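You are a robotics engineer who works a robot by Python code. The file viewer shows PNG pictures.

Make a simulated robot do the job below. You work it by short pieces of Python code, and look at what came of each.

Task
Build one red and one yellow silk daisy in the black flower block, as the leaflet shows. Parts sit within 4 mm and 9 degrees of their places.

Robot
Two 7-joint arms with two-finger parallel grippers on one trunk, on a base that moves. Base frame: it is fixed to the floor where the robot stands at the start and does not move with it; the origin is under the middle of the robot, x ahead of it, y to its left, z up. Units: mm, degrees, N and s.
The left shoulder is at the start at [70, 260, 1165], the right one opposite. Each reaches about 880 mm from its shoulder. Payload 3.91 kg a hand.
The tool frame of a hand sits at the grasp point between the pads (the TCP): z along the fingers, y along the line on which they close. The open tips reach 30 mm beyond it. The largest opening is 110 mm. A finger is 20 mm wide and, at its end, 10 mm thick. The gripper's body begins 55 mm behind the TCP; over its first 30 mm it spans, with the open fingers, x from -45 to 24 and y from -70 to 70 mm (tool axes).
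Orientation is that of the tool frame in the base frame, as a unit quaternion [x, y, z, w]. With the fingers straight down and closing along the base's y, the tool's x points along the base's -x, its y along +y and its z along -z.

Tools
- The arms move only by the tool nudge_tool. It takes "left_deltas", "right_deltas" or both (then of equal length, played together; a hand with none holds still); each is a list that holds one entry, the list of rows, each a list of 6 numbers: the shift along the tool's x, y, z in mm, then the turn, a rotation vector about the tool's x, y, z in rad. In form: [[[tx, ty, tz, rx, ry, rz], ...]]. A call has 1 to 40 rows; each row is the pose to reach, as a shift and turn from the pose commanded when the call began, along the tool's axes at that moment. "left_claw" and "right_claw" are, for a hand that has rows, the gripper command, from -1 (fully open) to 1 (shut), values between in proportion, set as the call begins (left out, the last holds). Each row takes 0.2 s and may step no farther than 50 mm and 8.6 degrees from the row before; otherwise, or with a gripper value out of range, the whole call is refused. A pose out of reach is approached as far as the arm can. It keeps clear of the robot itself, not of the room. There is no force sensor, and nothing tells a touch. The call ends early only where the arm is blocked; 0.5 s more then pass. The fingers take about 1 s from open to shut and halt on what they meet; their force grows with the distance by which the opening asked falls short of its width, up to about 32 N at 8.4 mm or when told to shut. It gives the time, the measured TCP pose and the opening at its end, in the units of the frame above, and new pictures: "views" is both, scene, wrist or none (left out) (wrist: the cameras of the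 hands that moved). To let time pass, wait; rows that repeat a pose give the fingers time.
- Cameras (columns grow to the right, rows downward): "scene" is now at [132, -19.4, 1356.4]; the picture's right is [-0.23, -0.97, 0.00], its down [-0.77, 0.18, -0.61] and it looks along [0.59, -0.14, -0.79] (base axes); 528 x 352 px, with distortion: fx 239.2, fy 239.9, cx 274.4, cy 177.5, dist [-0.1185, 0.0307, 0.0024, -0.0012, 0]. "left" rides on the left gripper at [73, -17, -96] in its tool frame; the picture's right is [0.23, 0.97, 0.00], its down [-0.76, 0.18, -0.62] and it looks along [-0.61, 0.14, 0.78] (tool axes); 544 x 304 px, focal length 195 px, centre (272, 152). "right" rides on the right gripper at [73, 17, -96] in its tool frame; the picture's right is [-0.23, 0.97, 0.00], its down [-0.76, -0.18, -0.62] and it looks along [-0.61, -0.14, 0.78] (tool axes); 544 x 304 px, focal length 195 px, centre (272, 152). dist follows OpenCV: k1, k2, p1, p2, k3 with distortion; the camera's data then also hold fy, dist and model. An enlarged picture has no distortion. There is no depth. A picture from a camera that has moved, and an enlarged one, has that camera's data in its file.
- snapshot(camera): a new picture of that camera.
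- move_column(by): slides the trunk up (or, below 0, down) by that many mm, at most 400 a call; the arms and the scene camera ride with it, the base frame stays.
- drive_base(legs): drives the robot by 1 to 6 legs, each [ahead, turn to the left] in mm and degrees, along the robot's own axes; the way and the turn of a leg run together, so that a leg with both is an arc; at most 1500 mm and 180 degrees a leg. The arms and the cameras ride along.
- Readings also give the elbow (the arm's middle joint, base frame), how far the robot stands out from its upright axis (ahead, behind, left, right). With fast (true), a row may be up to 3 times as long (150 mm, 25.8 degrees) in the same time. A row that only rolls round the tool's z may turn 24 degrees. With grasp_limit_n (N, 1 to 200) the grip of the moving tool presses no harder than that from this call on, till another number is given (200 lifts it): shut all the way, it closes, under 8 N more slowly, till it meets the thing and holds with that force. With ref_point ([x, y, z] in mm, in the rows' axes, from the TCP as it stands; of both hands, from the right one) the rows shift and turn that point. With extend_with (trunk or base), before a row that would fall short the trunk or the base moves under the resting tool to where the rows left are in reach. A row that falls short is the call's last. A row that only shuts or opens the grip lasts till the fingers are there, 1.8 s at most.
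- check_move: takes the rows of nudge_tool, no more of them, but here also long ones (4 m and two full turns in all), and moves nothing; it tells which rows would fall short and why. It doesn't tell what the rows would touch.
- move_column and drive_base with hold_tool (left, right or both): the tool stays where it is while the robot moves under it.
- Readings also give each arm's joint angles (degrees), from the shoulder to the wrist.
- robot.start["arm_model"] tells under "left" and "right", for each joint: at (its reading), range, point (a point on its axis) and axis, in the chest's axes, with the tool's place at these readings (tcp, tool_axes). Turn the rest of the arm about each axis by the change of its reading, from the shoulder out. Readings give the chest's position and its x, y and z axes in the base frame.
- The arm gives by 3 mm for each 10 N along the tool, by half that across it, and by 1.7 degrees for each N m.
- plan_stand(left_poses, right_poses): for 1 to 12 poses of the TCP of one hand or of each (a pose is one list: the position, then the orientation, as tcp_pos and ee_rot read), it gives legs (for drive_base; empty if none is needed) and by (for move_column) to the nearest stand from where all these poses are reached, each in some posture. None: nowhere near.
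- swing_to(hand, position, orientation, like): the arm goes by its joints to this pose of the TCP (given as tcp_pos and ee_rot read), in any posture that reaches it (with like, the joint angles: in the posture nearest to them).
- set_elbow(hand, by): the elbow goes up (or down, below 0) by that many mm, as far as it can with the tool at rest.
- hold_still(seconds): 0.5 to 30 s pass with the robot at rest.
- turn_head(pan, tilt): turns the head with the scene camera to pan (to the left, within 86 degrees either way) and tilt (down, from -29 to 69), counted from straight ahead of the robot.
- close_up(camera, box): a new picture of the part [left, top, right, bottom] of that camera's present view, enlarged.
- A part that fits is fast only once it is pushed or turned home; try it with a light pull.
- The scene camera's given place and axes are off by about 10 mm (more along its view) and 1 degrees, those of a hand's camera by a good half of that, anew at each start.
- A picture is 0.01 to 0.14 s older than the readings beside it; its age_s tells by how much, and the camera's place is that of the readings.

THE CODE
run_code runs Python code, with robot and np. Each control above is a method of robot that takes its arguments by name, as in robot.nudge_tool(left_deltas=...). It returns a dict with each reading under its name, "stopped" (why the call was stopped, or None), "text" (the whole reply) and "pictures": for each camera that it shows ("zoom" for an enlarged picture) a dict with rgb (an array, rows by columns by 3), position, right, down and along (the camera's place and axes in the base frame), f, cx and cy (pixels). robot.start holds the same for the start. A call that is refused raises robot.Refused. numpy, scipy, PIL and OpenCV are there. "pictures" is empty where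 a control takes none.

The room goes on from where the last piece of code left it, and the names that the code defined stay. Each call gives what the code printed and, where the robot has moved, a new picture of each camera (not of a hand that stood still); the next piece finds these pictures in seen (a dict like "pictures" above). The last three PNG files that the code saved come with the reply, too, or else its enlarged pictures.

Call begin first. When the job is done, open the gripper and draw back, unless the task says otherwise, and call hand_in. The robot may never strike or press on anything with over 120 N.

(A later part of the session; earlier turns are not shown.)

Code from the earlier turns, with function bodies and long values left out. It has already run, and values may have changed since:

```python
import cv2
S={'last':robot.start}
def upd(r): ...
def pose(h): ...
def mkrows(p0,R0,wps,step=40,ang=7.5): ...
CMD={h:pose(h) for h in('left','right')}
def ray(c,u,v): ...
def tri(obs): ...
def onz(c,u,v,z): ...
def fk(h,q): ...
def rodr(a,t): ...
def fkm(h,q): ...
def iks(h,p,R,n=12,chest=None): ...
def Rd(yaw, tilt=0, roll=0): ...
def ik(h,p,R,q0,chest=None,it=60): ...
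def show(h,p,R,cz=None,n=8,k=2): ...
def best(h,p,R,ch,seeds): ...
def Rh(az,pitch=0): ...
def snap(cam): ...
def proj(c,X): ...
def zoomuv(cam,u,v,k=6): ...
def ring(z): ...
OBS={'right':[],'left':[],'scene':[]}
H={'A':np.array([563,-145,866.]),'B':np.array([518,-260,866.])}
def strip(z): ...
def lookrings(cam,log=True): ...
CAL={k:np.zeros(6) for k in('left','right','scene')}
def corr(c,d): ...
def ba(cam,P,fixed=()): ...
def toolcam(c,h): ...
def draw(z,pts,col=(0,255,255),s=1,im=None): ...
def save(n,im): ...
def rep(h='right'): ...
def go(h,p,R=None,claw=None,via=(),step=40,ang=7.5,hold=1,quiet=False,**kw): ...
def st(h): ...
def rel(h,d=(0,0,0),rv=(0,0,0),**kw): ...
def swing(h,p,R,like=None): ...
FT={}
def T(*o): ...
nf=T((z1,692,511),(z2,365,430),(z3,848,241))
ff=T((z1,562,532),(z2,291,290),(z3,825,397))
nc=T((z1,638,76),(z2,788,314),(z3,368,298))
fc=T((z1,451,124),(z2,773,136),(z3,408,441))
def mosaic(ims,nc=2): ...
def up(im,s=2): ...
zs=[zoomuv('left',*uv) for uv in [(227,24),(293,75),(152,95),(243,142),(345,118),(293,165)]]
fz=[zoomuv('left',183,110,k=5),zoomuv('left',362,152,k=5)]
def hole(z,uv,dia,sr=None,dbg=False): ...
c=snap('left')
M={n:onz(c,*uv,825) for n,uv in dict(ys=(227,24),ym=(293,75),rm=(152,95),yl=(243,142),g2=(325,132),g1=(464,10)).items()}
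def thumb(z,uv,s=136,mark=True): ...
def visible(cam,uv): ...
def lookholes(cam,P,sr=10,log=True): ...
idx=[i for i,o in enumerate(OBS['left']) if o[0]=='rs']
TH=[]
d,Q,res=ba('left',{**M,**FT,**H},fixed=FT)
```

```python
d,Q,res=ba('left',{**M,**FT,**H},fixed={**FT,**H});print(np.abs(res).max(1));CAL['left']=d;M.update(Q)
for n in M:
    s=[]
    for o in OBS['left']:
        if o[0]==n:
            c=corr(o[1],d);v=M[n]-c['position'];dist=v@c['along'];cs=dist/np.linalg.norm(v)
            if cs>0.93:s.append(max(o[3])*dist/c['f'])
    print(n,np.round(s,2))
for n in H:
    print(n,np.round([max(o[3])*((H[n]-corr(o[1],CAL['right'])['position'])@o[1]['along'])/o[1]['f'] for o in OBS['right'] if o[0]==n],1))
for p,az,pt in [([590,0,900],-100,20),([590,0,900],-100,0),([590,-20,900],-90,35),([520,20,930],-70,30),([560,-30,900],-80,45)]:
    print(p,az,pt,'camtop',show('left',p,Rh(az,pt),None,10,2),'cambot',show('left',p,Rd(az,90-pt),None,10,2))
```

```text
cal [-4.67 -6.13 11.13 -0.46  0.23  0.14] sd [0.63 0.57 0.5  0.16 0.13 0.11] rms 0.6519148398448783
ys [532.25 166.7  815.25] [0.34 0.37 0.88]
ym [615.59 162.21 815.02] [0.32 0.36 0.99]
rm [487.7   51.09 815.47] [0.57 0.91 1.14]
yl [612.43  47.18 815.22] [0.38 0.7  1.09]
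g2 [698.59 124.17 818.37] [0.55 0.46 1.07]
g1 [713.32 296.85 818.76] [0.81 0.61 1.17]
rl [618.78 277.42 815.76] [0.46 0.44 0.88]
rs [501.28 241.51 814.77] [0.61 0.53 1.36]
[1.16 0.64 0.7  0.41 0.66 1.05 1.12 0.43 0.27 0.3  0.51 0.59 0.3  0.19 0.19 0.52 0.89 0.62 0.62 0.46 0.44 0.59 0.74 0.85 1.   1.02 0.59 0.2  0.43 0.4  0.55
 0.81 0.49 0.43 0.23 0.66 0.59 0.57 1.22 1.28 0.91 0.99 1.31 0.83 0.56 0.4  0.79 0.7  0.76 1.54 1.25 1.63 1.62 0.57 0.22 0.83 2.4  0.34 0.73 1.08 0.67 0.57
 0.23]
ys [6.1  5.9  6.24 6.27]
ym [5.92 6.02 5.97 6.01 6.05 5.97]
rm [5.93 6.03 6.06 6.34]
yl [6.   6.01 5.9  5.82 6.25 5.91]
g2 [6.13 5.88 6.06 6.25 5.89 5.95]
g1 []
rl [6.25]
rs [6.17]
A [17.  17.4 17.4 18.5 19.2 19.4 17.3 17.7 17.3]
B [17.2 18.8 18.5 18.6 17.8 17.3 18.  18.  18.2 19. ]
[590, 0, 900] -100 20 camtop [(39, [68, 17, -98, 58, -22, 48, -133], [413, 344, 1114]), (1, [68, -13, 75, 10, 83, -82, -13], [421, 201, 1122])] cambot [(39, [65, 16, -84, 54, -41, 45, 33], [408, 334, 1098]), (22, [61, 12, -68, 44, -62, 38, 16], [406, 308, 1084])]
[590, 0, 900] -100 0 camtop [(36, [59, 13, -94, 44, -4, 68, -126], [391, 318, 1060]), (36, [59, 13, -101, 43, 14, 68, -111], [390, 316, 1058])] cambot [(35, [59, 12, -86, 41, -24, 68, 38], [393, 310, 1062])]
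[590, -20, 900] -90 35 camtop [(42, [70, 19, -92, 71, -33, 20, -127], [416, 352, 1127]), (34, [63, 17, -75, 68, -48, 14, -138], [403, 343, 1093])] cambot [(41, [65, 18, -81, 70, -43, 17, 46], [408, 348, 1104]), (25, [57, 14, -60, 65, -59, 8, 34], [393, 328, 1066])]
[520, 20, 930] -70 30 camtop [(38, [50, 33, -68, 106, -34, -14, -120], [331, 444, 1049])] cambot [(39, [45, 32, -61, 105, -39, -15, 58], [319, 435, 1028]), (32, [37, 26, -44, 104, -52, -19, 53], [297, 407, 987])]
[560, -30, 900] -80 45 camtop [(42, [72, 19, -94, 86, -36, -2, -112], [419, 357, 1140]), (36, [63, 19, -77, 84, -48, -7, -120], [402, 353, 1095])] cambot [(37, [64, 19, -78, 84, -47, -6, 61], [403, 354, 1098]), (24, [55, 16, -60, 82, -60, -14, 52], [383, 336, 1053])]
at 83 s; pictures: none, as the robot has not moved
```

```python
go('left',[585,-25,915],Rd(-100,35),via=[([560,80,960],Rd(-75,15))])
def cl(w): return float(np.clip(1-2*w/110,-1,1))
def stemgrasp(f,c,s=105):
    u=(c-f)/np.linalg.norm(c-f);g=f+u*(s-2.5);yaw=np.degrees(np.arctan2(-u[1],-u[0]));return np.array([g[0],g[1],824.8+18]),yaw
G,yaw=stemgrasp(nf[0],nc[0]);print(G,yaw)
go('right',G+[0,0,35],Rd(yaw),claw=cl(30),hold=3)
z=corr(zoomuv('right',272,110,k=2),CAL['right'])
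p,R=CMD['right']
save('a',draw(z,[nf[0],nc[0],G-[0,0,18],ff[0],fc[0]],s=2))
```

```text
left t 85.8 p [584.6 -25.  915.8] err [-0.4  0.   0.8] [ 0.39 -0.03  0.04] w 110.1 J [84, 8, -108, 68, -42, 23, 57]
[ 489.99 -493.5   842.8 ] 88.60390853349053
right t 87.1 p [ 490.7 -493.8  877.6] err [ 0.71 -0.3  -0.2 ] [0.   0.16 0.1 ] w 29.7 J [93, 57, -123, 88, -60, 3, 33]
at 87 s; pictures: scene, right, left, a.png
```

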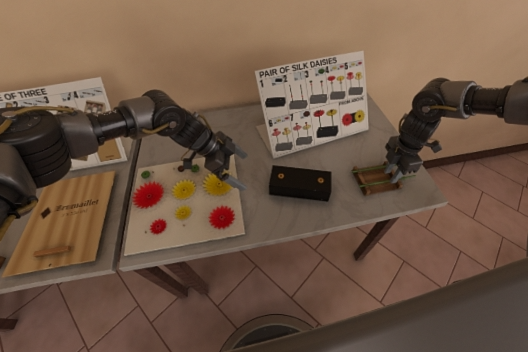

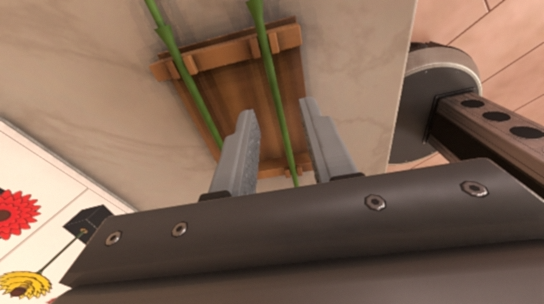

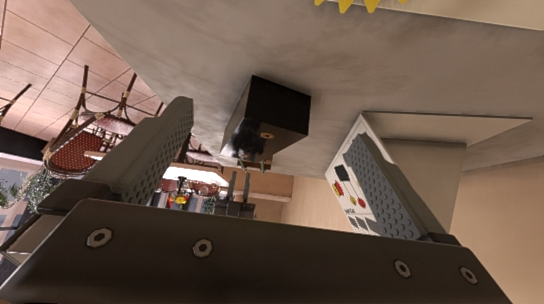

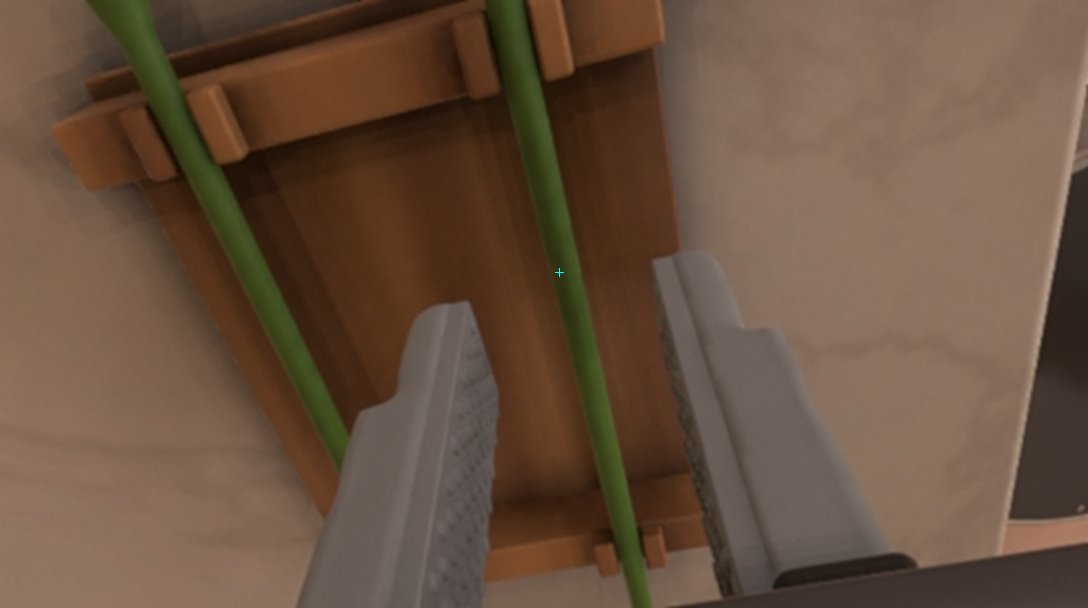

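```python
go('right',G+[-1,0,0],Rd(yaw),step=15)
z0=zoomuv('right',272,110,k=3)
rel('right',claw=1,hold=5)
z=zoomuv('right',272,110,k=3);zl=zoomuv('left',240,180,k=6)
save('a',mosaic([z0['rgb'],z['rgb'],zl['rgb']]))
```

```text
right t 88.2 p [ 488.3 -492.7  843. ] err [-0.69  0.8   0.2 ] [0.   0.16 0.1 ] w 29.7 J [88, 56, -123, 85, -56, 2, 32]
right t 90.0 p [ 489.8 -493.2  841.7] err [ 0.81  0.3  -1.1 ] [0.08 0.08 0.1 ] w 4.6 J [88, 56, -123, 85, -56, 2, 32]
at 90 s; pictures: scene, right, a.png
```

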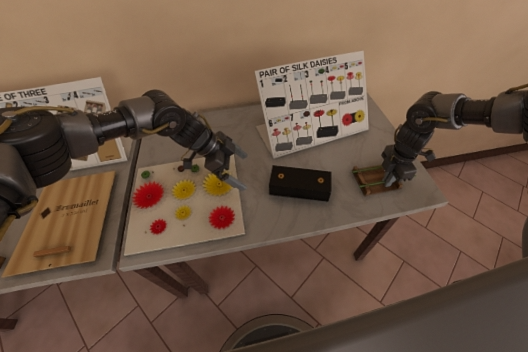

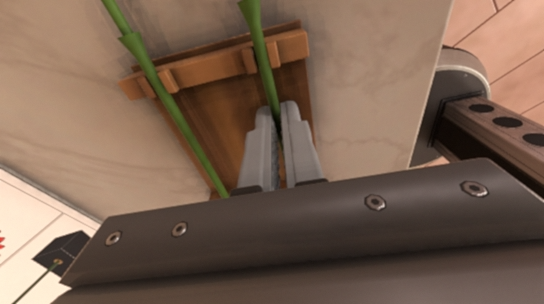

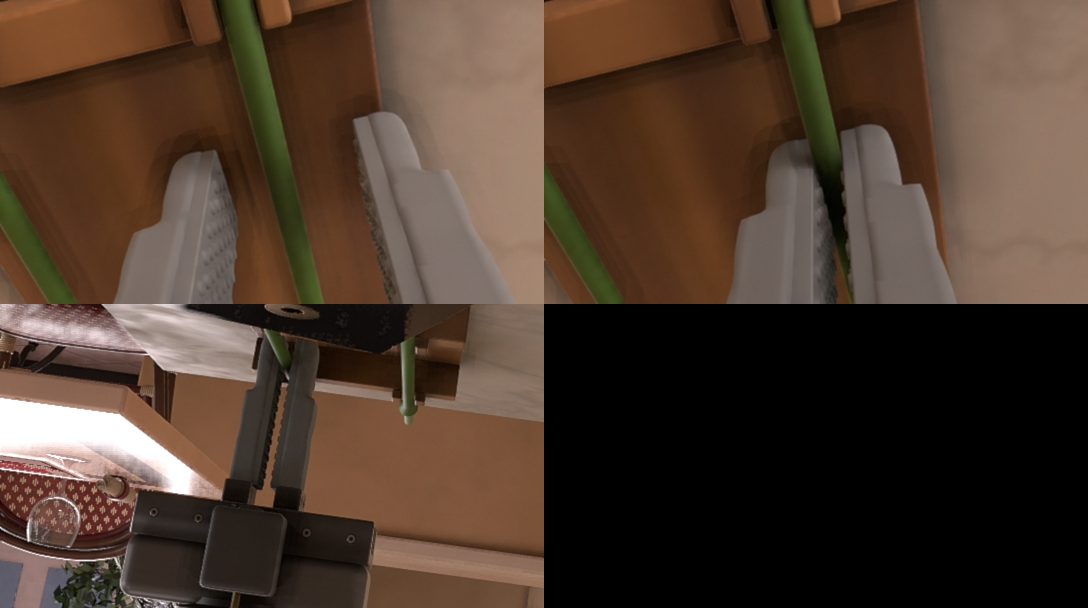

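```python
rel('right',[0,0,40],step=12)
go('right',[480,-420,1020],Rd(150),via=[([489,-493,960],Rd(yaw))])
go('right',[490,-350,1030],Rd(225))
def chk(h,wps):
    rows=mkrows(*CMD[h],wps);r=robot.check_move(**{h+'_deltas':[rows]});print(r['text'][:600])
chk('right',[([540,-200,1030],Rh(45,0))])
```

```text
right t 91.7 p [ 487.8 -493.1  882.4] err [-1.19  0.4  -0.4 ] [0.   0.16 0.1 ] w 4.6 J [93, 58, -122, 88, -60, 2, 32]
right t 94.4 p [ 479.4 -421.3 1021. ] err [-0.6 -1.3  1. ] [ 0.14  0.08 -0.02] w 4.6 J [112, 56, -120, 107, -76, 8, -11]
right t 97.0 p [ 490.7 -350.6 1030.5] err [ 0.7 -0.6  0.5] [-0.04  0.11  0.03] w 4.6 J [114, 46, -122, 110, -71, 10, -74]
every row is in reach
at 97 s; pictures: scene, right
```

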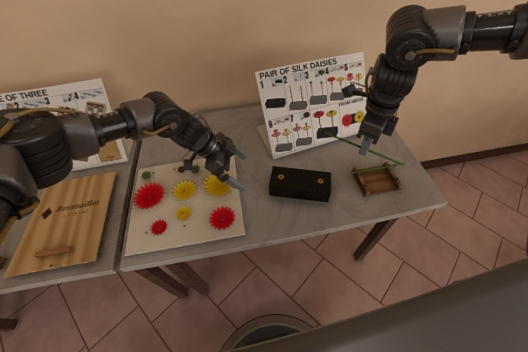

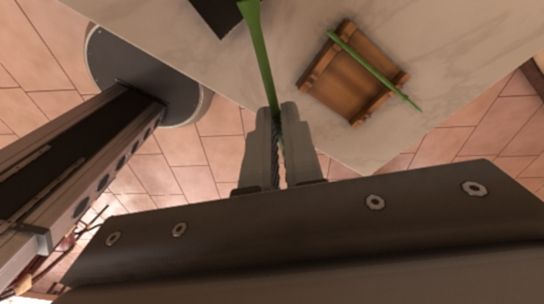

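```python
RI=Rh(55,0);FOOT=np.array([-105,0,18.])
def stempose(hole,h,R=RI,foot=None):
    return np.array(hole)+[0,0,h]-R.apply(FOOT if foot is None else foot)
go('right',[535,-220,1040],RI)
go('right',stempose(H['A'],25),RI,step=25,hold=2)
def views(X,cams=('scene','left'),k=6,s=2,pts=()):
    out=[]
    for cam in cams:
        c=corr(snap(cam),CAL[cam]);z=corr(zoomuv(cam,*proj(c,X),k=k),CAL[cam]);out.append(z)
    return out
zs=views(H['A']+[0,0,10]);save('a',np.vstack([np.pad(up(z['rgb']),((0,0),(0,1088-2*z['rgb'].shape[1]),(0,0))) for z in zs]))
```

```text
right t 100.0 p [ 533.9 -219.3 1040. ] err [-1.1  0.7  0. ] [ 0.    0.   -0.28] w 4.6 J [68, 62, -112, 112, 31, 10, -114]
right t 101.7 p [ 560.3 -163.5  983.5] err [ 0.58  0.77 -1.14] [ 0.11  0.15 -0.09] w 4.6 J [62, 50, -111, 102, 36, 8, -116]
at 102 s; pictures: scene, right, a.png
```

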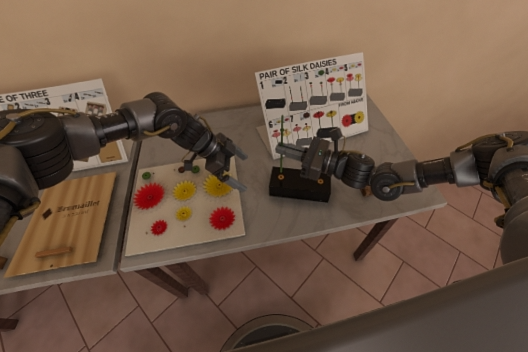

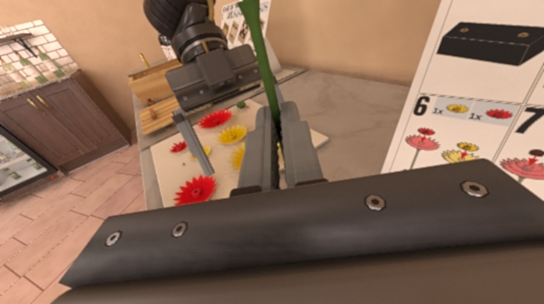

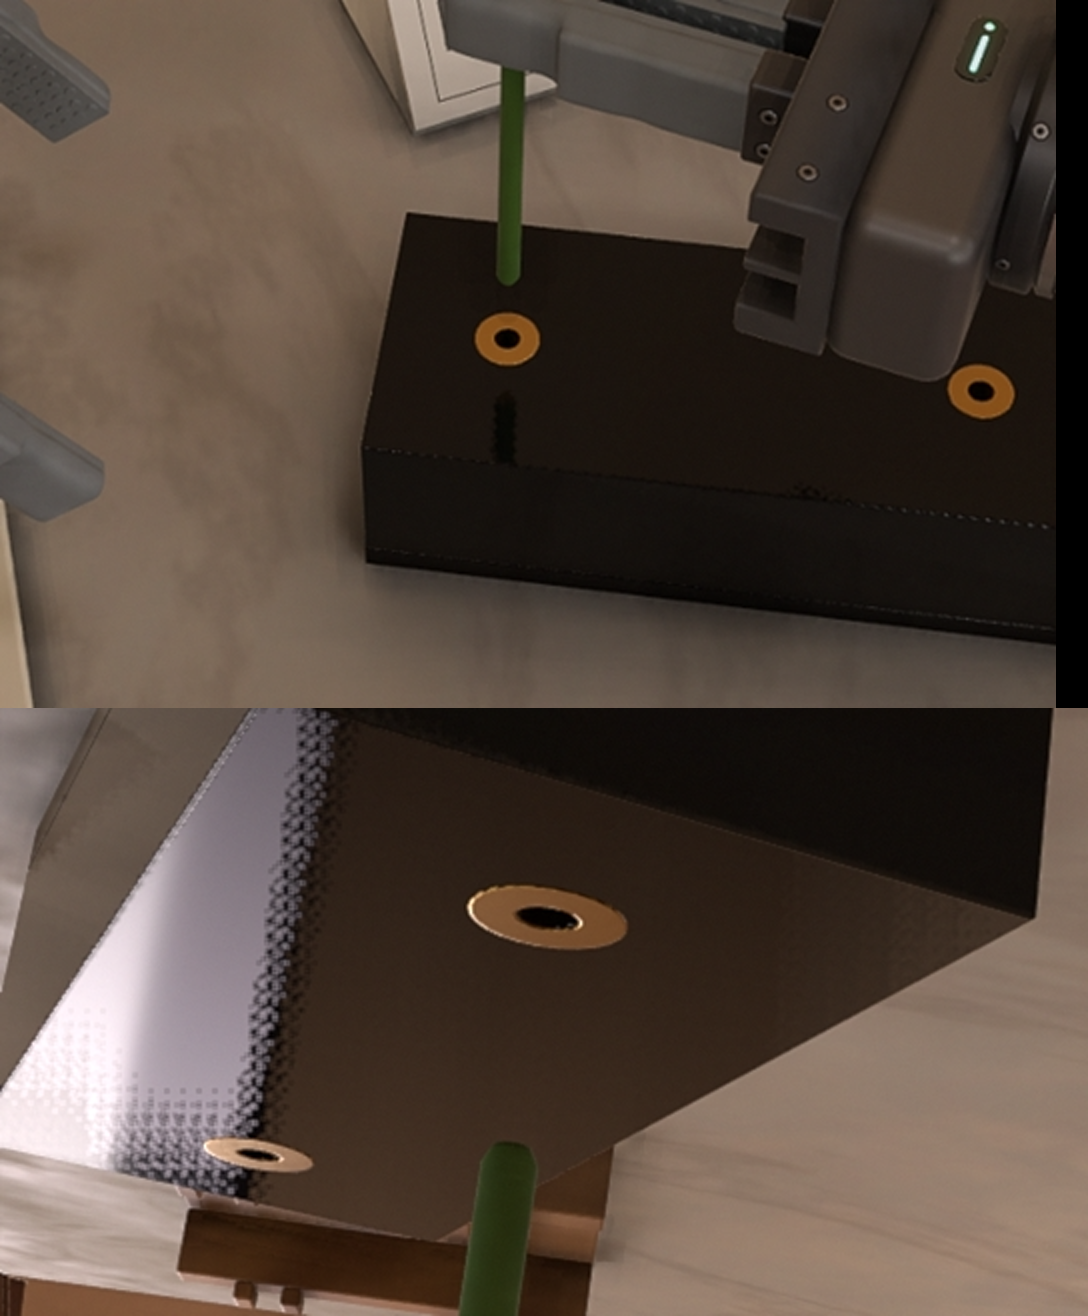

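```python
def green(z):
    im=z['rgb'].astype(float);r,g,b=im[...,0],im[...,1],im[...,2]
    return (g-np.maximum(r,b)*1.08-2)
def linefit(z,X0,X1,hw_mm=8,n=25,sig=green):
    """centre line of a green rod near the segment X0-X1; returns centre pts, widths"""
    from scipy.ndimage import map_coordinates
    G=sig(z);a,b=proj(z,X0),proj(z,X1);t=(b-a)/np.linalg.norm(b-a);nn=np.array([-t[1],t[0]]);P=[];W=[]
    for s in np.linspace(0,1,n):
        X=np.array(X0)+(np.array(X1)-X0)*s;k=z['f']/((X-z['position'])@z['along']);c=proj(z,X)
        o=np.arange(-hw_mm*k,hw_mm*k,0.25);Q=c+o[:,None]*nn-0.5
        if (Q<0).any() or (Q[:,0]>G.shape[1]-1).any() or (Q[:,1]>G.shape[0]-1).any():continue
        v=map_coordinates(G,[Q[:,1],Q[:,0]],order=1);i=np.where(v>0)[0]
        if len(i)<8:continue
        runs=np.split(i,np.where(np.diff(i)>4)[0]+1);i=max(runs,key=len)
        if i[0]==0 or i[-1]==len(o)-1:continue
        P.append(c+nn*(o[i[0]]+o[i[-1]])/2);W.append((o[i[-1]]-o[i[0]])/k)
    P,W=np.array(P),np.array(W)
    if len(P)<4:return None
    ok=np.abs(W-np.median(W))<0.15*np.median(W);P,W=P[ok],W[ok]
    vx,vy,x0,y0=cv2.fitLine(P.astype(np.float32),cv2.DIST_HUBER,0,0.01,0.01).ravel()
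    c=np.array([x0,y0],float);t=np.array([vx,vy],float)
    d0,d1=ray(z,*(c-50*t))[1],ray(z,*(c+50*t))[1];N=np.cross(d0,d1);N/=np.linalg.norm(N)
    return dict(N=N,C=np.array(z['position']),w=np.median(W),n=len(P),P=P)
def anchor(z,X,uv):
    p,dd=ray(z,*uv);o=dict(z);o['position']=np.array(X)-dd*np.linalg.norm(np.array(X)-p);return o
def axisfrom(Ls,z0):
    A=np.array([l['N'] for l in Ls]);b=np.array([l['N']@l['C'] for l in Ls])
    xy=np.linalg.lstsq(A[:,:2],b-A[:,2]*z0,rcond=None)[0];sl=np.linalg.lstsq(A[:,:2],-A[:,2],rcond=None)[0]
    return np.r_[xy,z0],sl
def ringnear(z,X):
    uv=proj(z,X);k=z['f']/((X-z['position'])@z['along'])
    im=z['rgb'].astype(float);r,g,b=im[...,0],im[...,1],im[...,2]
    m=((r>80)&(b<0.58*r)&(g>0.42*r)&(g<0.8*r)).astype(np.uint8)
    n,lab,stt,ce=cv2.connectedComponentsWithStats(m);c=[i for i in range(1,n) if 25*k*k<stt[i,4]<400*k*k]
    i=min(c,key=lambda i:np.linalg.norm(ce[i]-uv));pts=np.argwhere(lab==i)[:,::-1].astype(np.int32)
    mm=np.zeros_like(m);cv2.fillConvexPoly(mm,cv2.convexHull(pts),1);Mo=cv2.moments(mm)
    return np.array([Mo['m10'],Mo['m01']])/Mo['m00']+0.5
def stemalign(X,h,top=75):
    zs=views(X+[0,0,h*0.5+8]);Ls=[];ims=[]
    for z in zs:
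        uv=ringnear(z,X);za=anchor(z,X,uv);L=linefit(za,X+[0,0,h+8],X+[0,0,h+top],n=40);Ls.append(L)
        print('shift',za['position']-z['position'],'w',L['w'],L['n'])
        im=draw(za,[X,X+[0,0,h],X+[0,0,h+10],X+[0,0,h+20]],s=1);ims.append(im)
    p,sl=axisfrom(Ls,X[2]+h);print('offset',p[:2]-X[:2],'tilt deg',np.degrees(sl));save('a',up(mosaic(ims),1.3));return p[:2]-X[:2],sl
stemalign(H['A'],25)
zz=views(H['A']+[0,0,130],cams=('scene',),k=3.5)[0];L=linefit(zz,H['A']+[0,0,30],H['A']+[0,0,185],hw_mm=18,n=60);print(L['N'],L['w'],L['n'])
zr=corr(zoomuv('right',265,60,k=2.4),CAL['right']);p,R=pose('right')
L=linefit(zr,p+R.apply([15,0,18]),p+R.apply([48,0,18]));N=R.inv().apply(L['N']);print(N,L['w'],N@(R.inv().apply(L['C']-p)-[0,0,18]))
```

```text
shift [-8.9  -2.49 -6.  ] w 4.533183156728846 34
shift [ 0.95 -0.2   0.4 ] w 4.851564941988829 11
offset [-0.45  0.35] tilt deg [0.3  0.44]
[-0.27 -0.96  0.01] 3.7613846587969695 30
[-0.   -1.   -0.09] 4.825351144145847 1.0652218345910218
at 102 s; pictures: a.png
```

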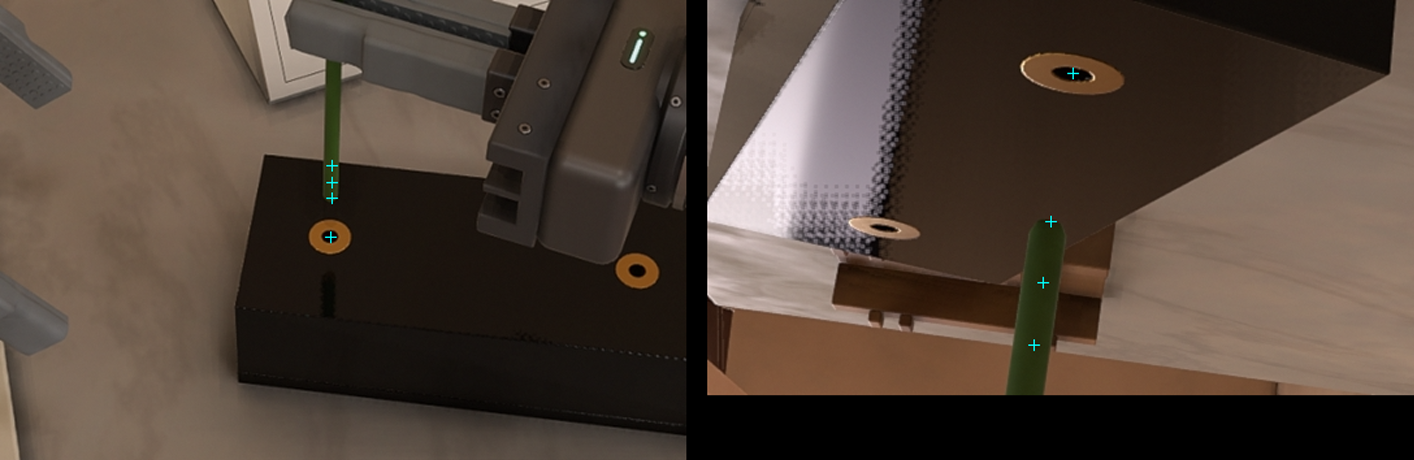

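```python
rel('right',[0.45,-0.35,-21],step=8,hold=2)
off,sl=stemalign(H['A'],4)
```

```text
right t 102.7 p [ 560.7 -164.3  963.2] err [ 0.53  0.32 -0.44] [ 0.07  0.04 -0.2 ] w 4.6 J [60, 48, -111, 99, 37, 10, -116]
shift [-8.85 -2.6  -5.94] w 4.837100562391701 40
shift [ 0.89 -0.23  0.47] w 4.879939215143623 15
offset [-0.09 -1.44] tilt deg [0.31 0.69]
at 103 s; pictures: scene, right, a.png
```

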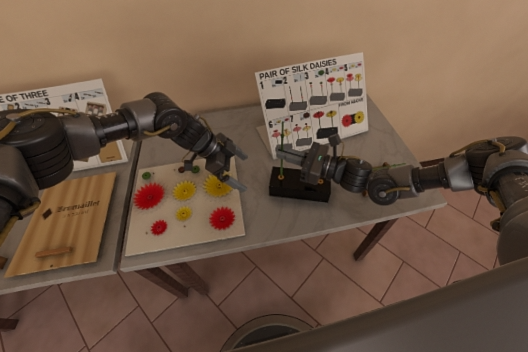

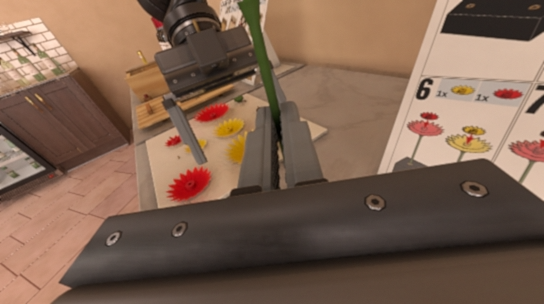

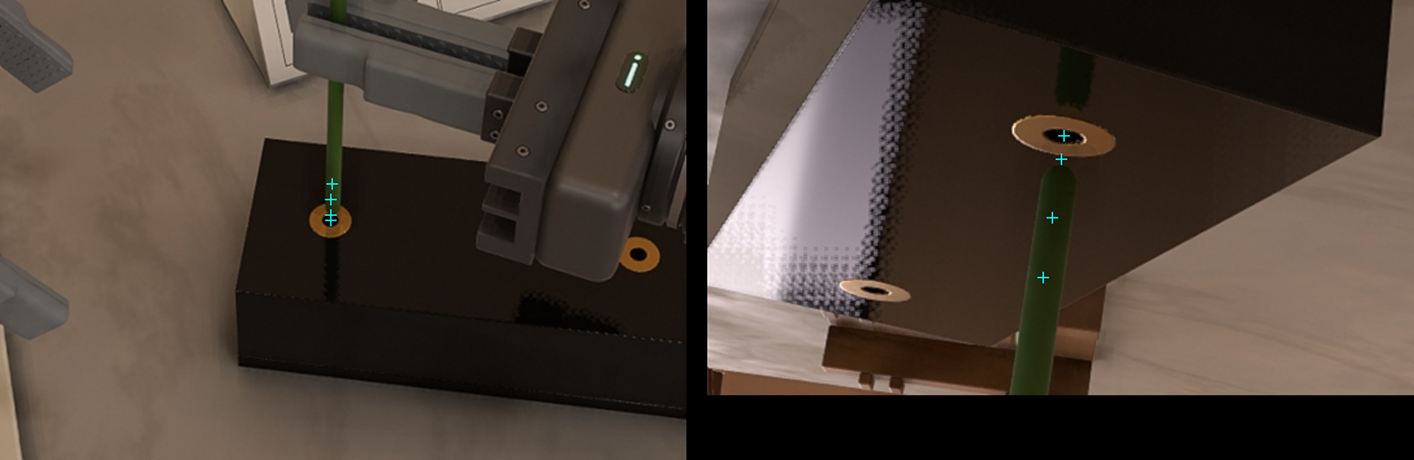

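```python
rel('right',[0.1,1.3,-2],step=8,hold=2)
off,sl=stemalign(H['A'],3)
```

```text
right t 103.5 p [ 559.2 -164.7  961.8] err [-1.07 -1.38  0.16] [ 0.03  0.11 -0.17] w 4.6 J [60, 48, -111, 98, 37, 10, -116]
shift [-8.7  -2.43 -5.87] w 4.590393932091895 39
shift [ 0.97 -0.2   0.39] w 4.917762680754041 13
offset [-0.5  -0.17] tilt deg [0.24 0.68]
at 104 s; pictures: scene, right, a.png
```

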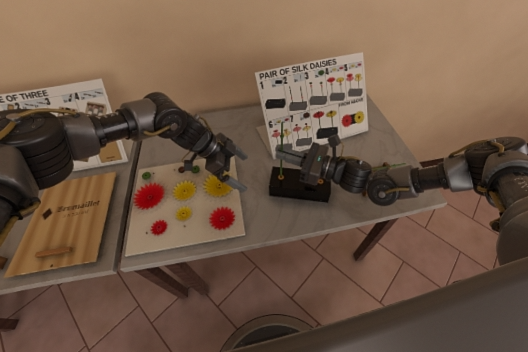

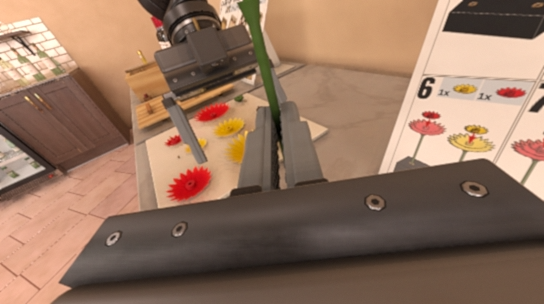

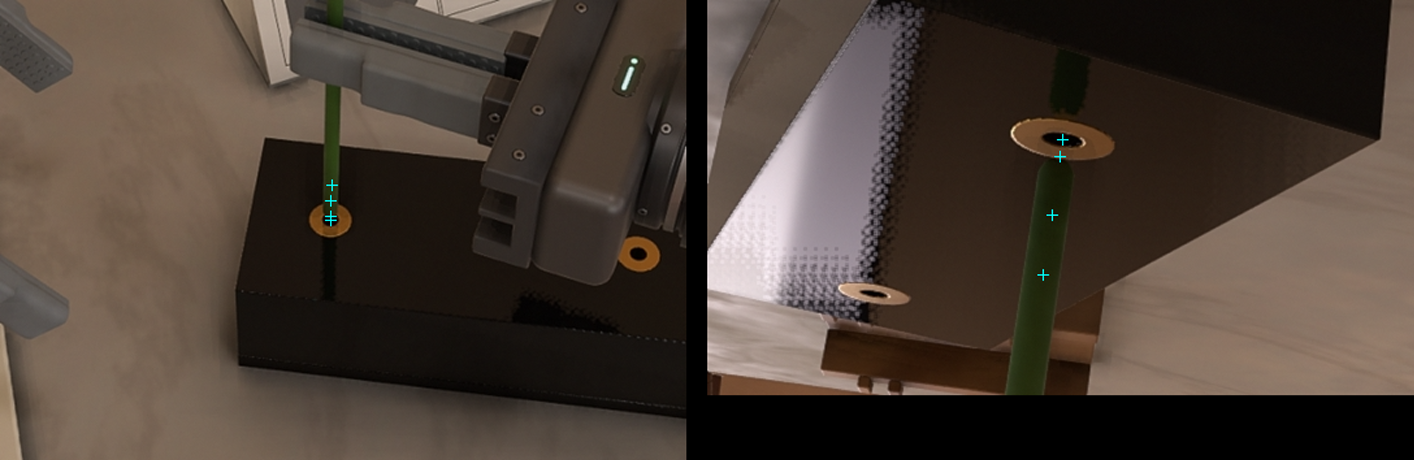

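```python
ims=[zoomuv('right',255,25,k=6)['rgb']]
for dz in ([0.4,0.1,-8],[0,0,-6],[0,0,-5],[0,0,-5]):
    rel('right',dz,step=3,hold=2);ims.append(zoomuv('right',255,25,k=6)['rgb'])
    if pose('right')[0][2]-CMD['right'][0][2]>2.2:break
ims.append(views(H['A']+[0,0,8],cams=('left',))[0]['rgb'])
save('a',mosaic(ims))
```

```text
right t 104.6 p [ 559.5 -163.8  953.9] err [-1.17 -0.58  0.26] [ 0.03  0.11 -0.17] w 4.6 J [59, 48, -111, 97, 38, 10, -116]
right t 105.5 p [ 560.2 -164.6  947.5] err [-0.47 -1.38 -0.14] [ 0.11 -0.03 -0.17] w 4.6 J [58, 47, -111, 96, 38, 11, -116]
right t 106.4 p [ 560.5 -164.6  942.8] err [-0.17 -1.38  0.16] [-0.04  0.07 -0.09] w 4.6 J [57, 47, -111, 95, 38, 11, -116]
right t 107.8 p [ 560.7 -163.1  937. ] err [ 0.03  0.12 -0.64] [-0.29  0.21 -0.28] w 4.6 J [57, 46, -110, 94, 39, 12, -116]
at 108 s; pictures: scene, right, a.png
```

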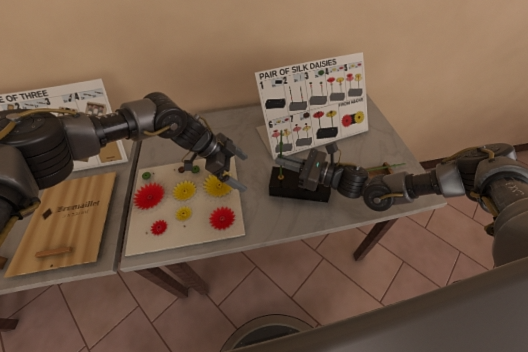

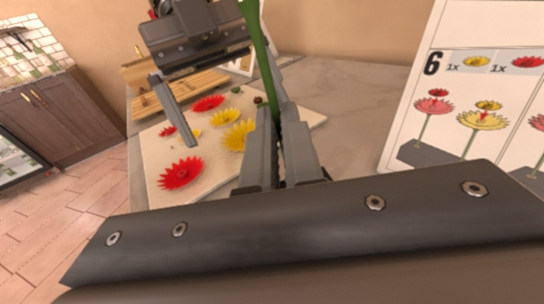

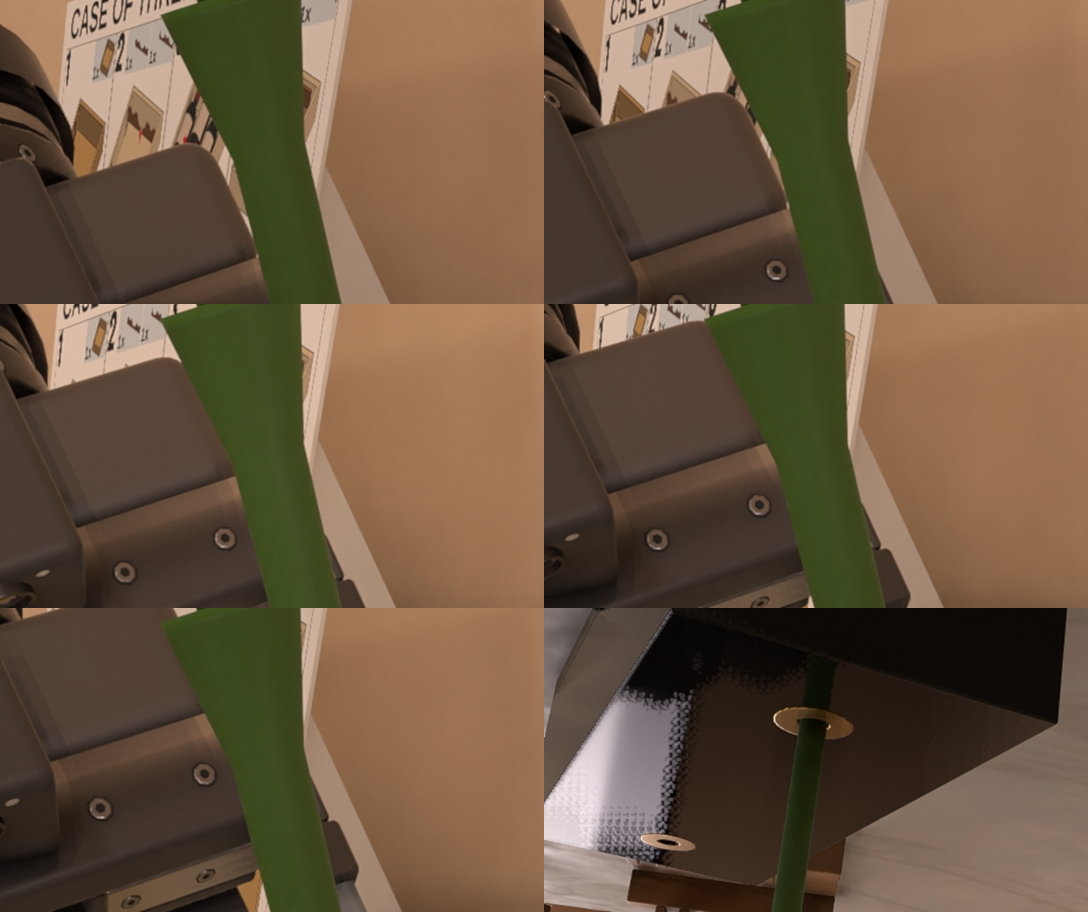

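```python
def collar():
    z=zoomuv('right',255,25,k=6);G=green(z)>0
    G=cv2.morphologyEx(G.astype(np.uint8),cv2.MORPH_OPEN,np.ones((5,5)))
    return z['rgb'],[int(G[r].sum()) for r in (30,60,90,120,250)]
ims=[];print(collar()[1])
for i in range(8):
    rel('right',[0,0,-3],step=3,hold=2);im,w=collar();ims.append(im);print(w,snap('right')['position'][2]-CMD['right'][0][2])
    if i==0:w0=w
    if pose('right')[0][2]-CMD['right'][0][2]>2.0 or abs(w[1]-w0[1])>4:break
ims=ims[-3:]+[views(H['A']+[0,0,8],cams=('left',))[0]['rgb']]
save('a',mosaic(ims))
```

```text
[122, 111, 99, 84, 66]
right t 108.5 p [ 560.6 -163.7  934.1] err [-0.07 -0.48 -0.54] [-0.22  0.07 -0.28] w 4.6 J [57, 46, -110, 94, 39, 12, -116]
[125, 114, 98, 86, 67] 73.6550590427106
right t 109.2 p [ 561.1 -163.1  932. ] err [0.43 0.12 0.36] [-0.22  0.07 -0.28] w 4.6 J [56, 46, -110, 93, 39, 12, -116]
[126, 112, 98, 84, 67] 73.6550590427106
right t 109.9 p [ 560.1 -163.6  930.3] err [-0.57 -0.38  1.66] [-0.15  0.11  0.02] w 4.6 J [56, 46, -110, 93, 39, 12, -116]
[128, 111, 99, 85, 66] 75.6550590427106
right t 110.6 p [ 560.5 -164.4  925.2] err [-0.17 -1.18 -0.44] [-0.15  0.11 -0.2 ] w 4.6 J [56, 45, -110, 92, 39, 12, -116]
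[126, 112, 98, 84, 66] 75.0550590427107
right t 111.3 p [ 559.4 -163.7  922. ] err [-1.27 -0.48 -0.64] [-0.15  0.11 -0.2 ] w 4.6 J [55, 45, -110, 92, 40, 13, -116]
[126, 113, 100, 84, 67] 73.5550590427107
right t 112.0 p [ 559.6 -163.3  919.9] err [-1.07 -0.08  0.26] [-0.18  0.18 -0.17] w 4.6 J [55, 45, -110, 91, 40, 13, -116]
[127, 113, 98, 85, 65] 75.1550590427106
right t 112.7 p [ 560.9 -163.8  917.4] err [ 0.23 -0.58  0.76] [-0.15  0.11 -0.2 ] w 4.6 J [54, 45, -110, 91, 40, 13, -116]
[127, 113, 98, 85, 68] 74.95505904271067
right t 113.4 p [ 561.6 -164.1  913.9] err [ 0.93 -0.88  0.26] [-0.15  0.11 -0.2 ] w 4.6 J [54, 44, -110, 90, 40, 14, -116]
[126, 111, 99, 84, 67] 74.1550590427106
at 113 s; pictures: scene, right, a.png
```

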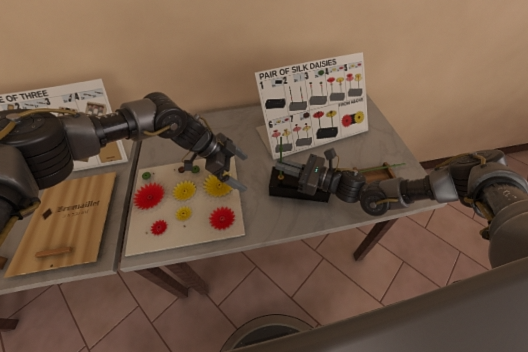

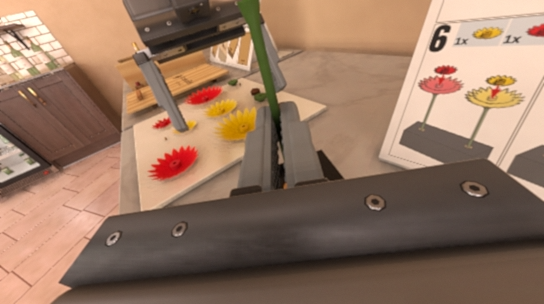

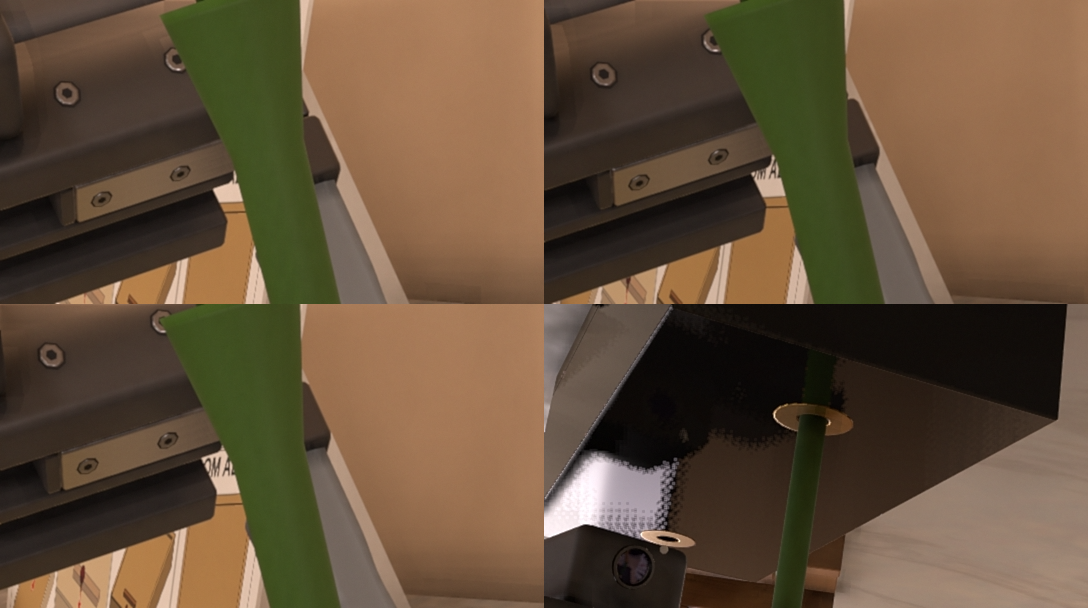

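```python
ims=[]
for i in range(3):
    rel('right',[0,0,-2],step=3,hold=2);im,w=collar();ims.append(im);print(w,snap('right')['position'][2]-CMD['right'][0][2])
    if pose('right')[0][2]-CMD['right'][0][2]>2.0 or abs(w[1]-w0[1])>4:break
ims=ims[-3:]+[views(H['B']+[0,0,20],cams=('left',),k=3)[0]['rgb'][::-1,::-1]]
save('a',mosaic(ims))
```

```text
right t 114.1 p [ 560.7 -163.5  911.2] err [ 0.03 -0.28 -0.44] [-0.11  0.03 -0.17] w 4.6 J [54, 44, -110, 90, 40, 14, -116]
[127, 112, 97, 85, 66] 73.6550590427106
right t 114.8 p [ 560.5 -164.3  910.6] err [-0.17 -1.08  0.96] [-0.18 -0.   -0.09] w 4.6 J [54, 44, -110, 89, 40, 14, -116]
[128, 111, 98, 85, 67] 75.45505904271067
right t 115.5 p [ 560.4 -164.2  910.5] err [-0.27 -0.98  2.86] [ 0.07 -0.14 -0.28] w 4.6 J [53, 44, -110, 89, 41, 14, -116]
[124, 108, 97, 84, 66] 76.25505904271063
at 116 s; pictures: scene, right, a.png
```

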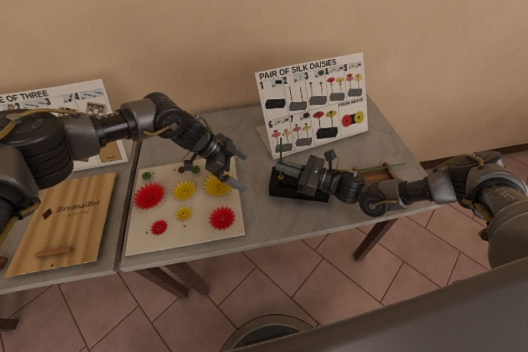

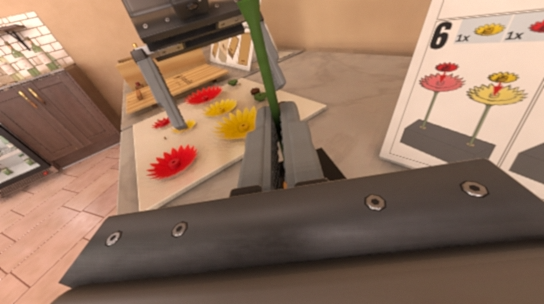

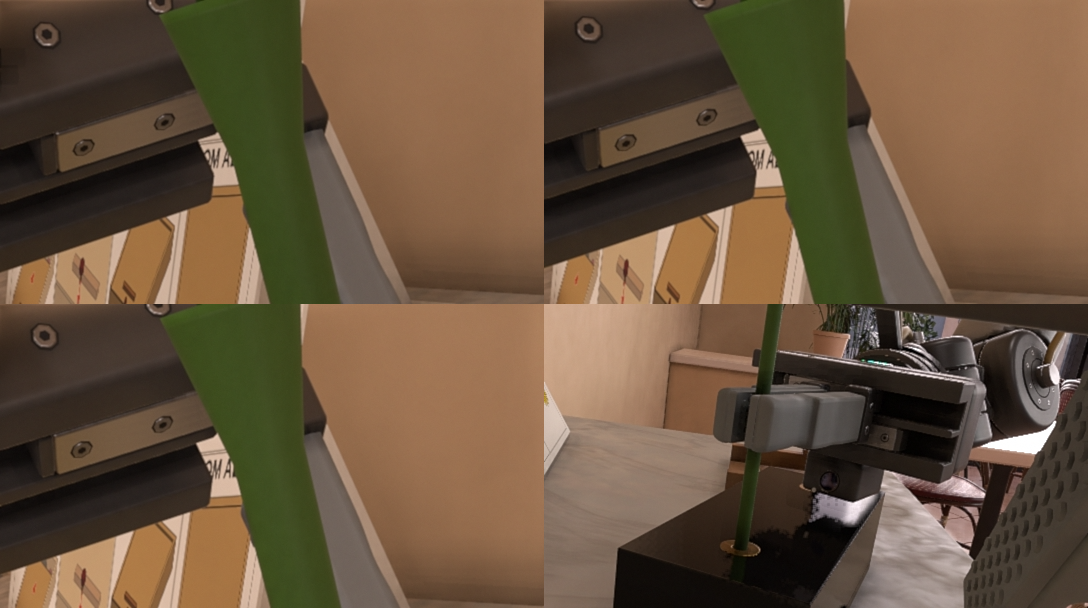

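```python
p,R=pose('right')
z=views(p+R.apply([-45,0,-70]),cams=('left',),k=6)[0]
im=draw(z,[p+R.apply([-45,y,zz]) for y in(-15,15) for zz in(-55,-85)],s=2)
save('a',im[::-1,::-1])
```

```text
at 116 s; pictures: a.png
```

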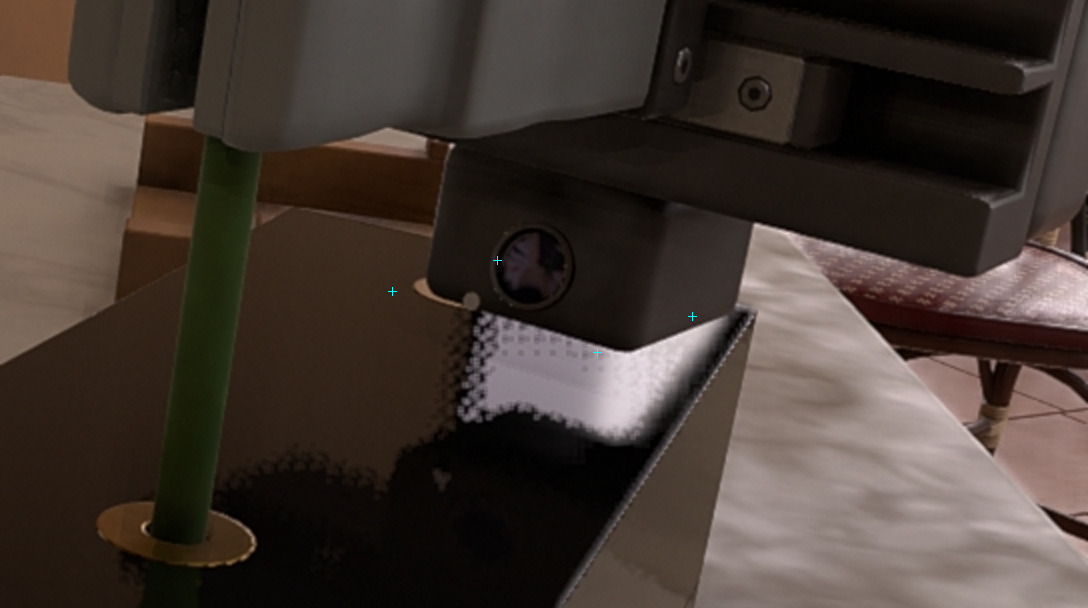

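```python
ims=[]
for dz in (-1.5,-1.5,5.5):
    rel('right',[0,0,dz],step=3,hold=2);im,w=collar();ims.append(im);print(w,snap('right')['position'][2])
save('a',mosaic(ims))
```

```text
right t 116.2 p [ 560.5 -164.1  910.4] err [-0.17 -0.88  4.26] [ 0.33 -0.47 -0.02] w 4.6 J [53, 44, -110, 89, 41, 15, -116]
[125, 110, 95, 83, 67] 984.0
right t 116.9 p [ 561.  -164.1  910.2] err [ 0.33 -0.88  5.56] [ 0.51 -0.46 -0.2 ] w 4.6 J [53, 44, -109, 88, 41, 15, -115]
[122, 109, 98, 83, 65] 983.2
right t 117.8 p [ 561.2 -162.6  911.1] err [0.53 0.62 0.96] [ 0.04 -0.07 -0.09] w 4.6 J [54, 44, -110, 89, 40, 14, -116]
[124, 110, 96, 83, 64] 983.2
at 118 s; pictures: scene, right, a.png
```

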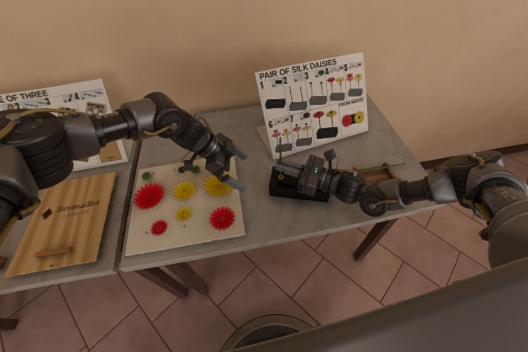

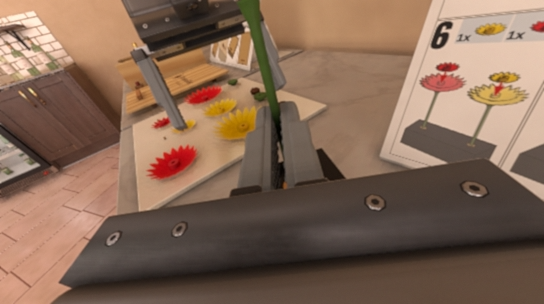

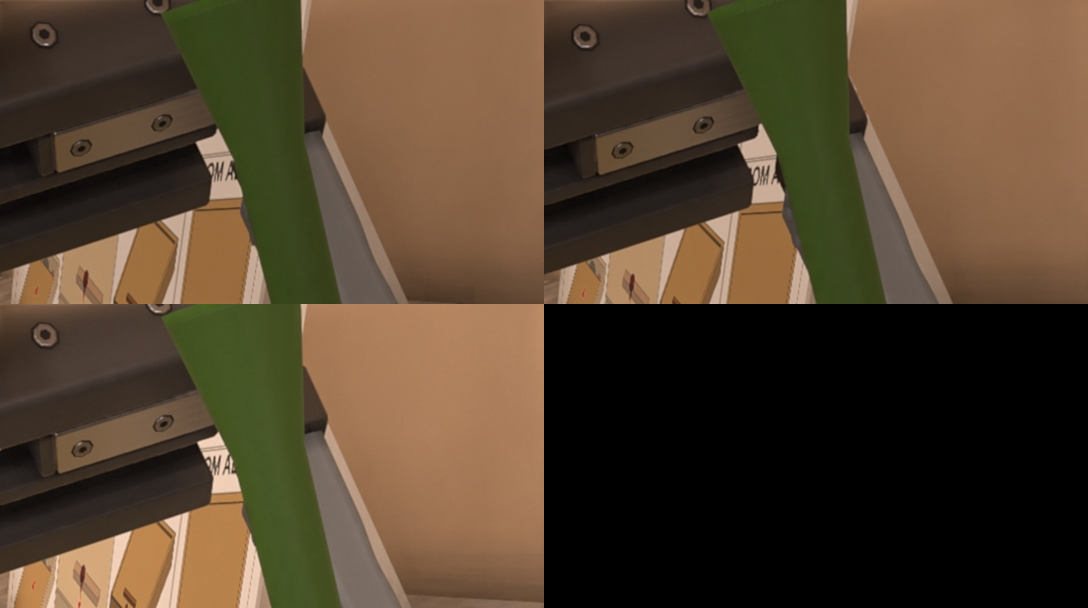

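```python
ims=[views(H['A']+[0,0,8],cams=('left',))[0]['rgb']]
for dz in (1.5,1.5):
    rel('right',[0,0,dz],step=3,hold=2);im,w=collar();print(w,snap('right')['position'][2])
ims+=[im,views(H['A']+[0,0,8],cams=('left',))[0]['rgb']]
rel('right',[0,0,-6],step=3,hold=2);ims.append(collar()[0])
rel('right',[0,0,3],step=3,hold=2)
save('a',mosaic(ims))
```

```text
right t 118.6 p [ 560.6 -162.2  912.8] err [-0.07  1.02  1.16] [ 0.11 -0.03 -0.02] w 4.6 J [54, 44, -110, 90, 40, 14, -116]
[124, 108, 97, 83, 66] 986.3
right t 119.2 p [ 561.4 -162.8  913.7] err [0.73 0.42 0.56] [ 0.07  0.04 -0.2 ] w 4.6 J [54, 44, -110, 90, 40, 14, -116]
[122, 109, 96, 83, 66] 986.8
right t 120.1 p [ 560.8 -163.4  910.8] err [ 0.13 -0.18  3.66] [ 0.22 -0.43 -0.28] w 4.6 J [53, 44, -109, 89, 41, 15, -116]
right t 120.8 p [ 561.2 -163.4  911. ] err [ 0.53 -0.18  0.86] [ 0.26 -0.14 -0.09] w 4.6 J [53, 44, -109, 89, 40, 14, -116]
at 121 s; pictures: scene, right, a.png
```

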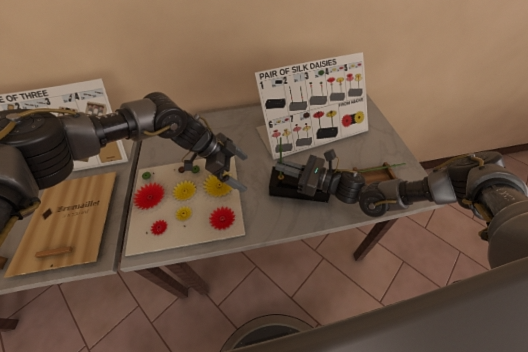

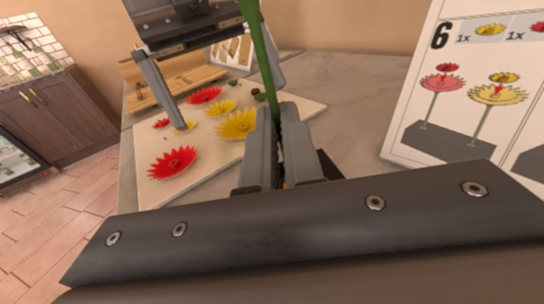

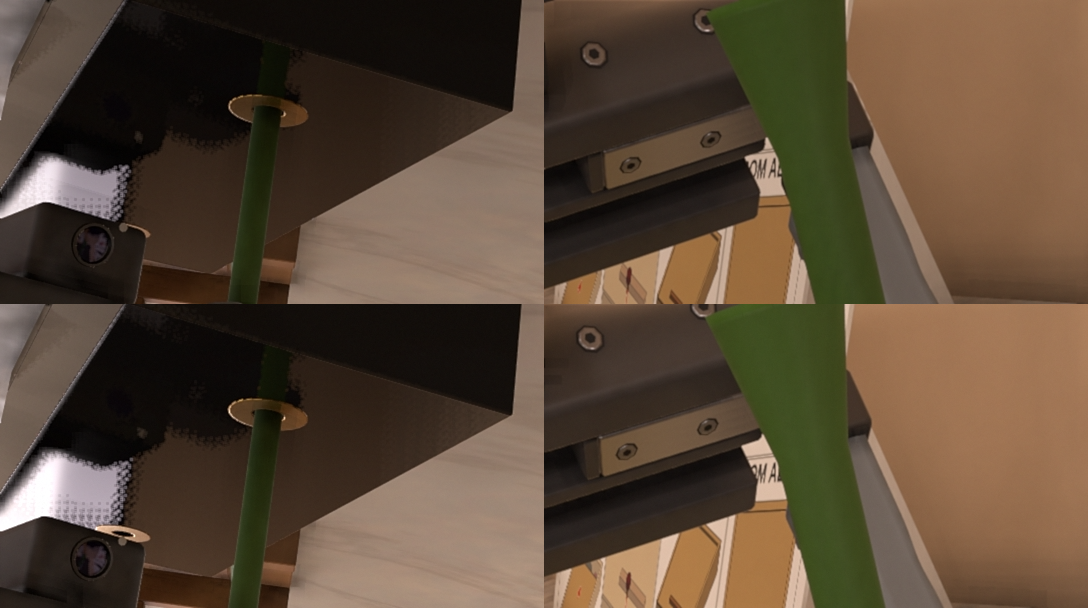

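```python
rel('right',claw=cl(30),hold=4)
rel('right',RI.apply([10,0,-45]),step=15)
go('right',[500,-290,1030],RI,via=[(CMD['right'][0]+RI.apply([50,0,-20]),RI)])
zz=views(H['A']+[0,0,90],cams=('scene',),k=3.5)[0];save('a',up(zz['rgb']))
```

```text
right t 122.4 p [ 560.  -162.4  908.5] err [-0.67  0.82 -1.64] [ 0.18 -0.18 -0.17] w 29.6 J [53, 44, -109, 89, 41, 15, -116]
right t 123.6 p [ 534.5 -199.7  920.8] err [-0.36  0.38  0.66] [ 0.15 -0.11 -0.2 ] w 29.6 J [54, 50, -113, 94, 43, 16, -116]
right t 125.4 p [ 500.5 -290.3 1030.4] err [ 0.5 -0.3  0.4] [ 0.04 -0.07  0.12] w 29.6 J [65, 72, -112, 111, 32, 21, -114]
at 125 s; pictures: scene, right, a.png
```

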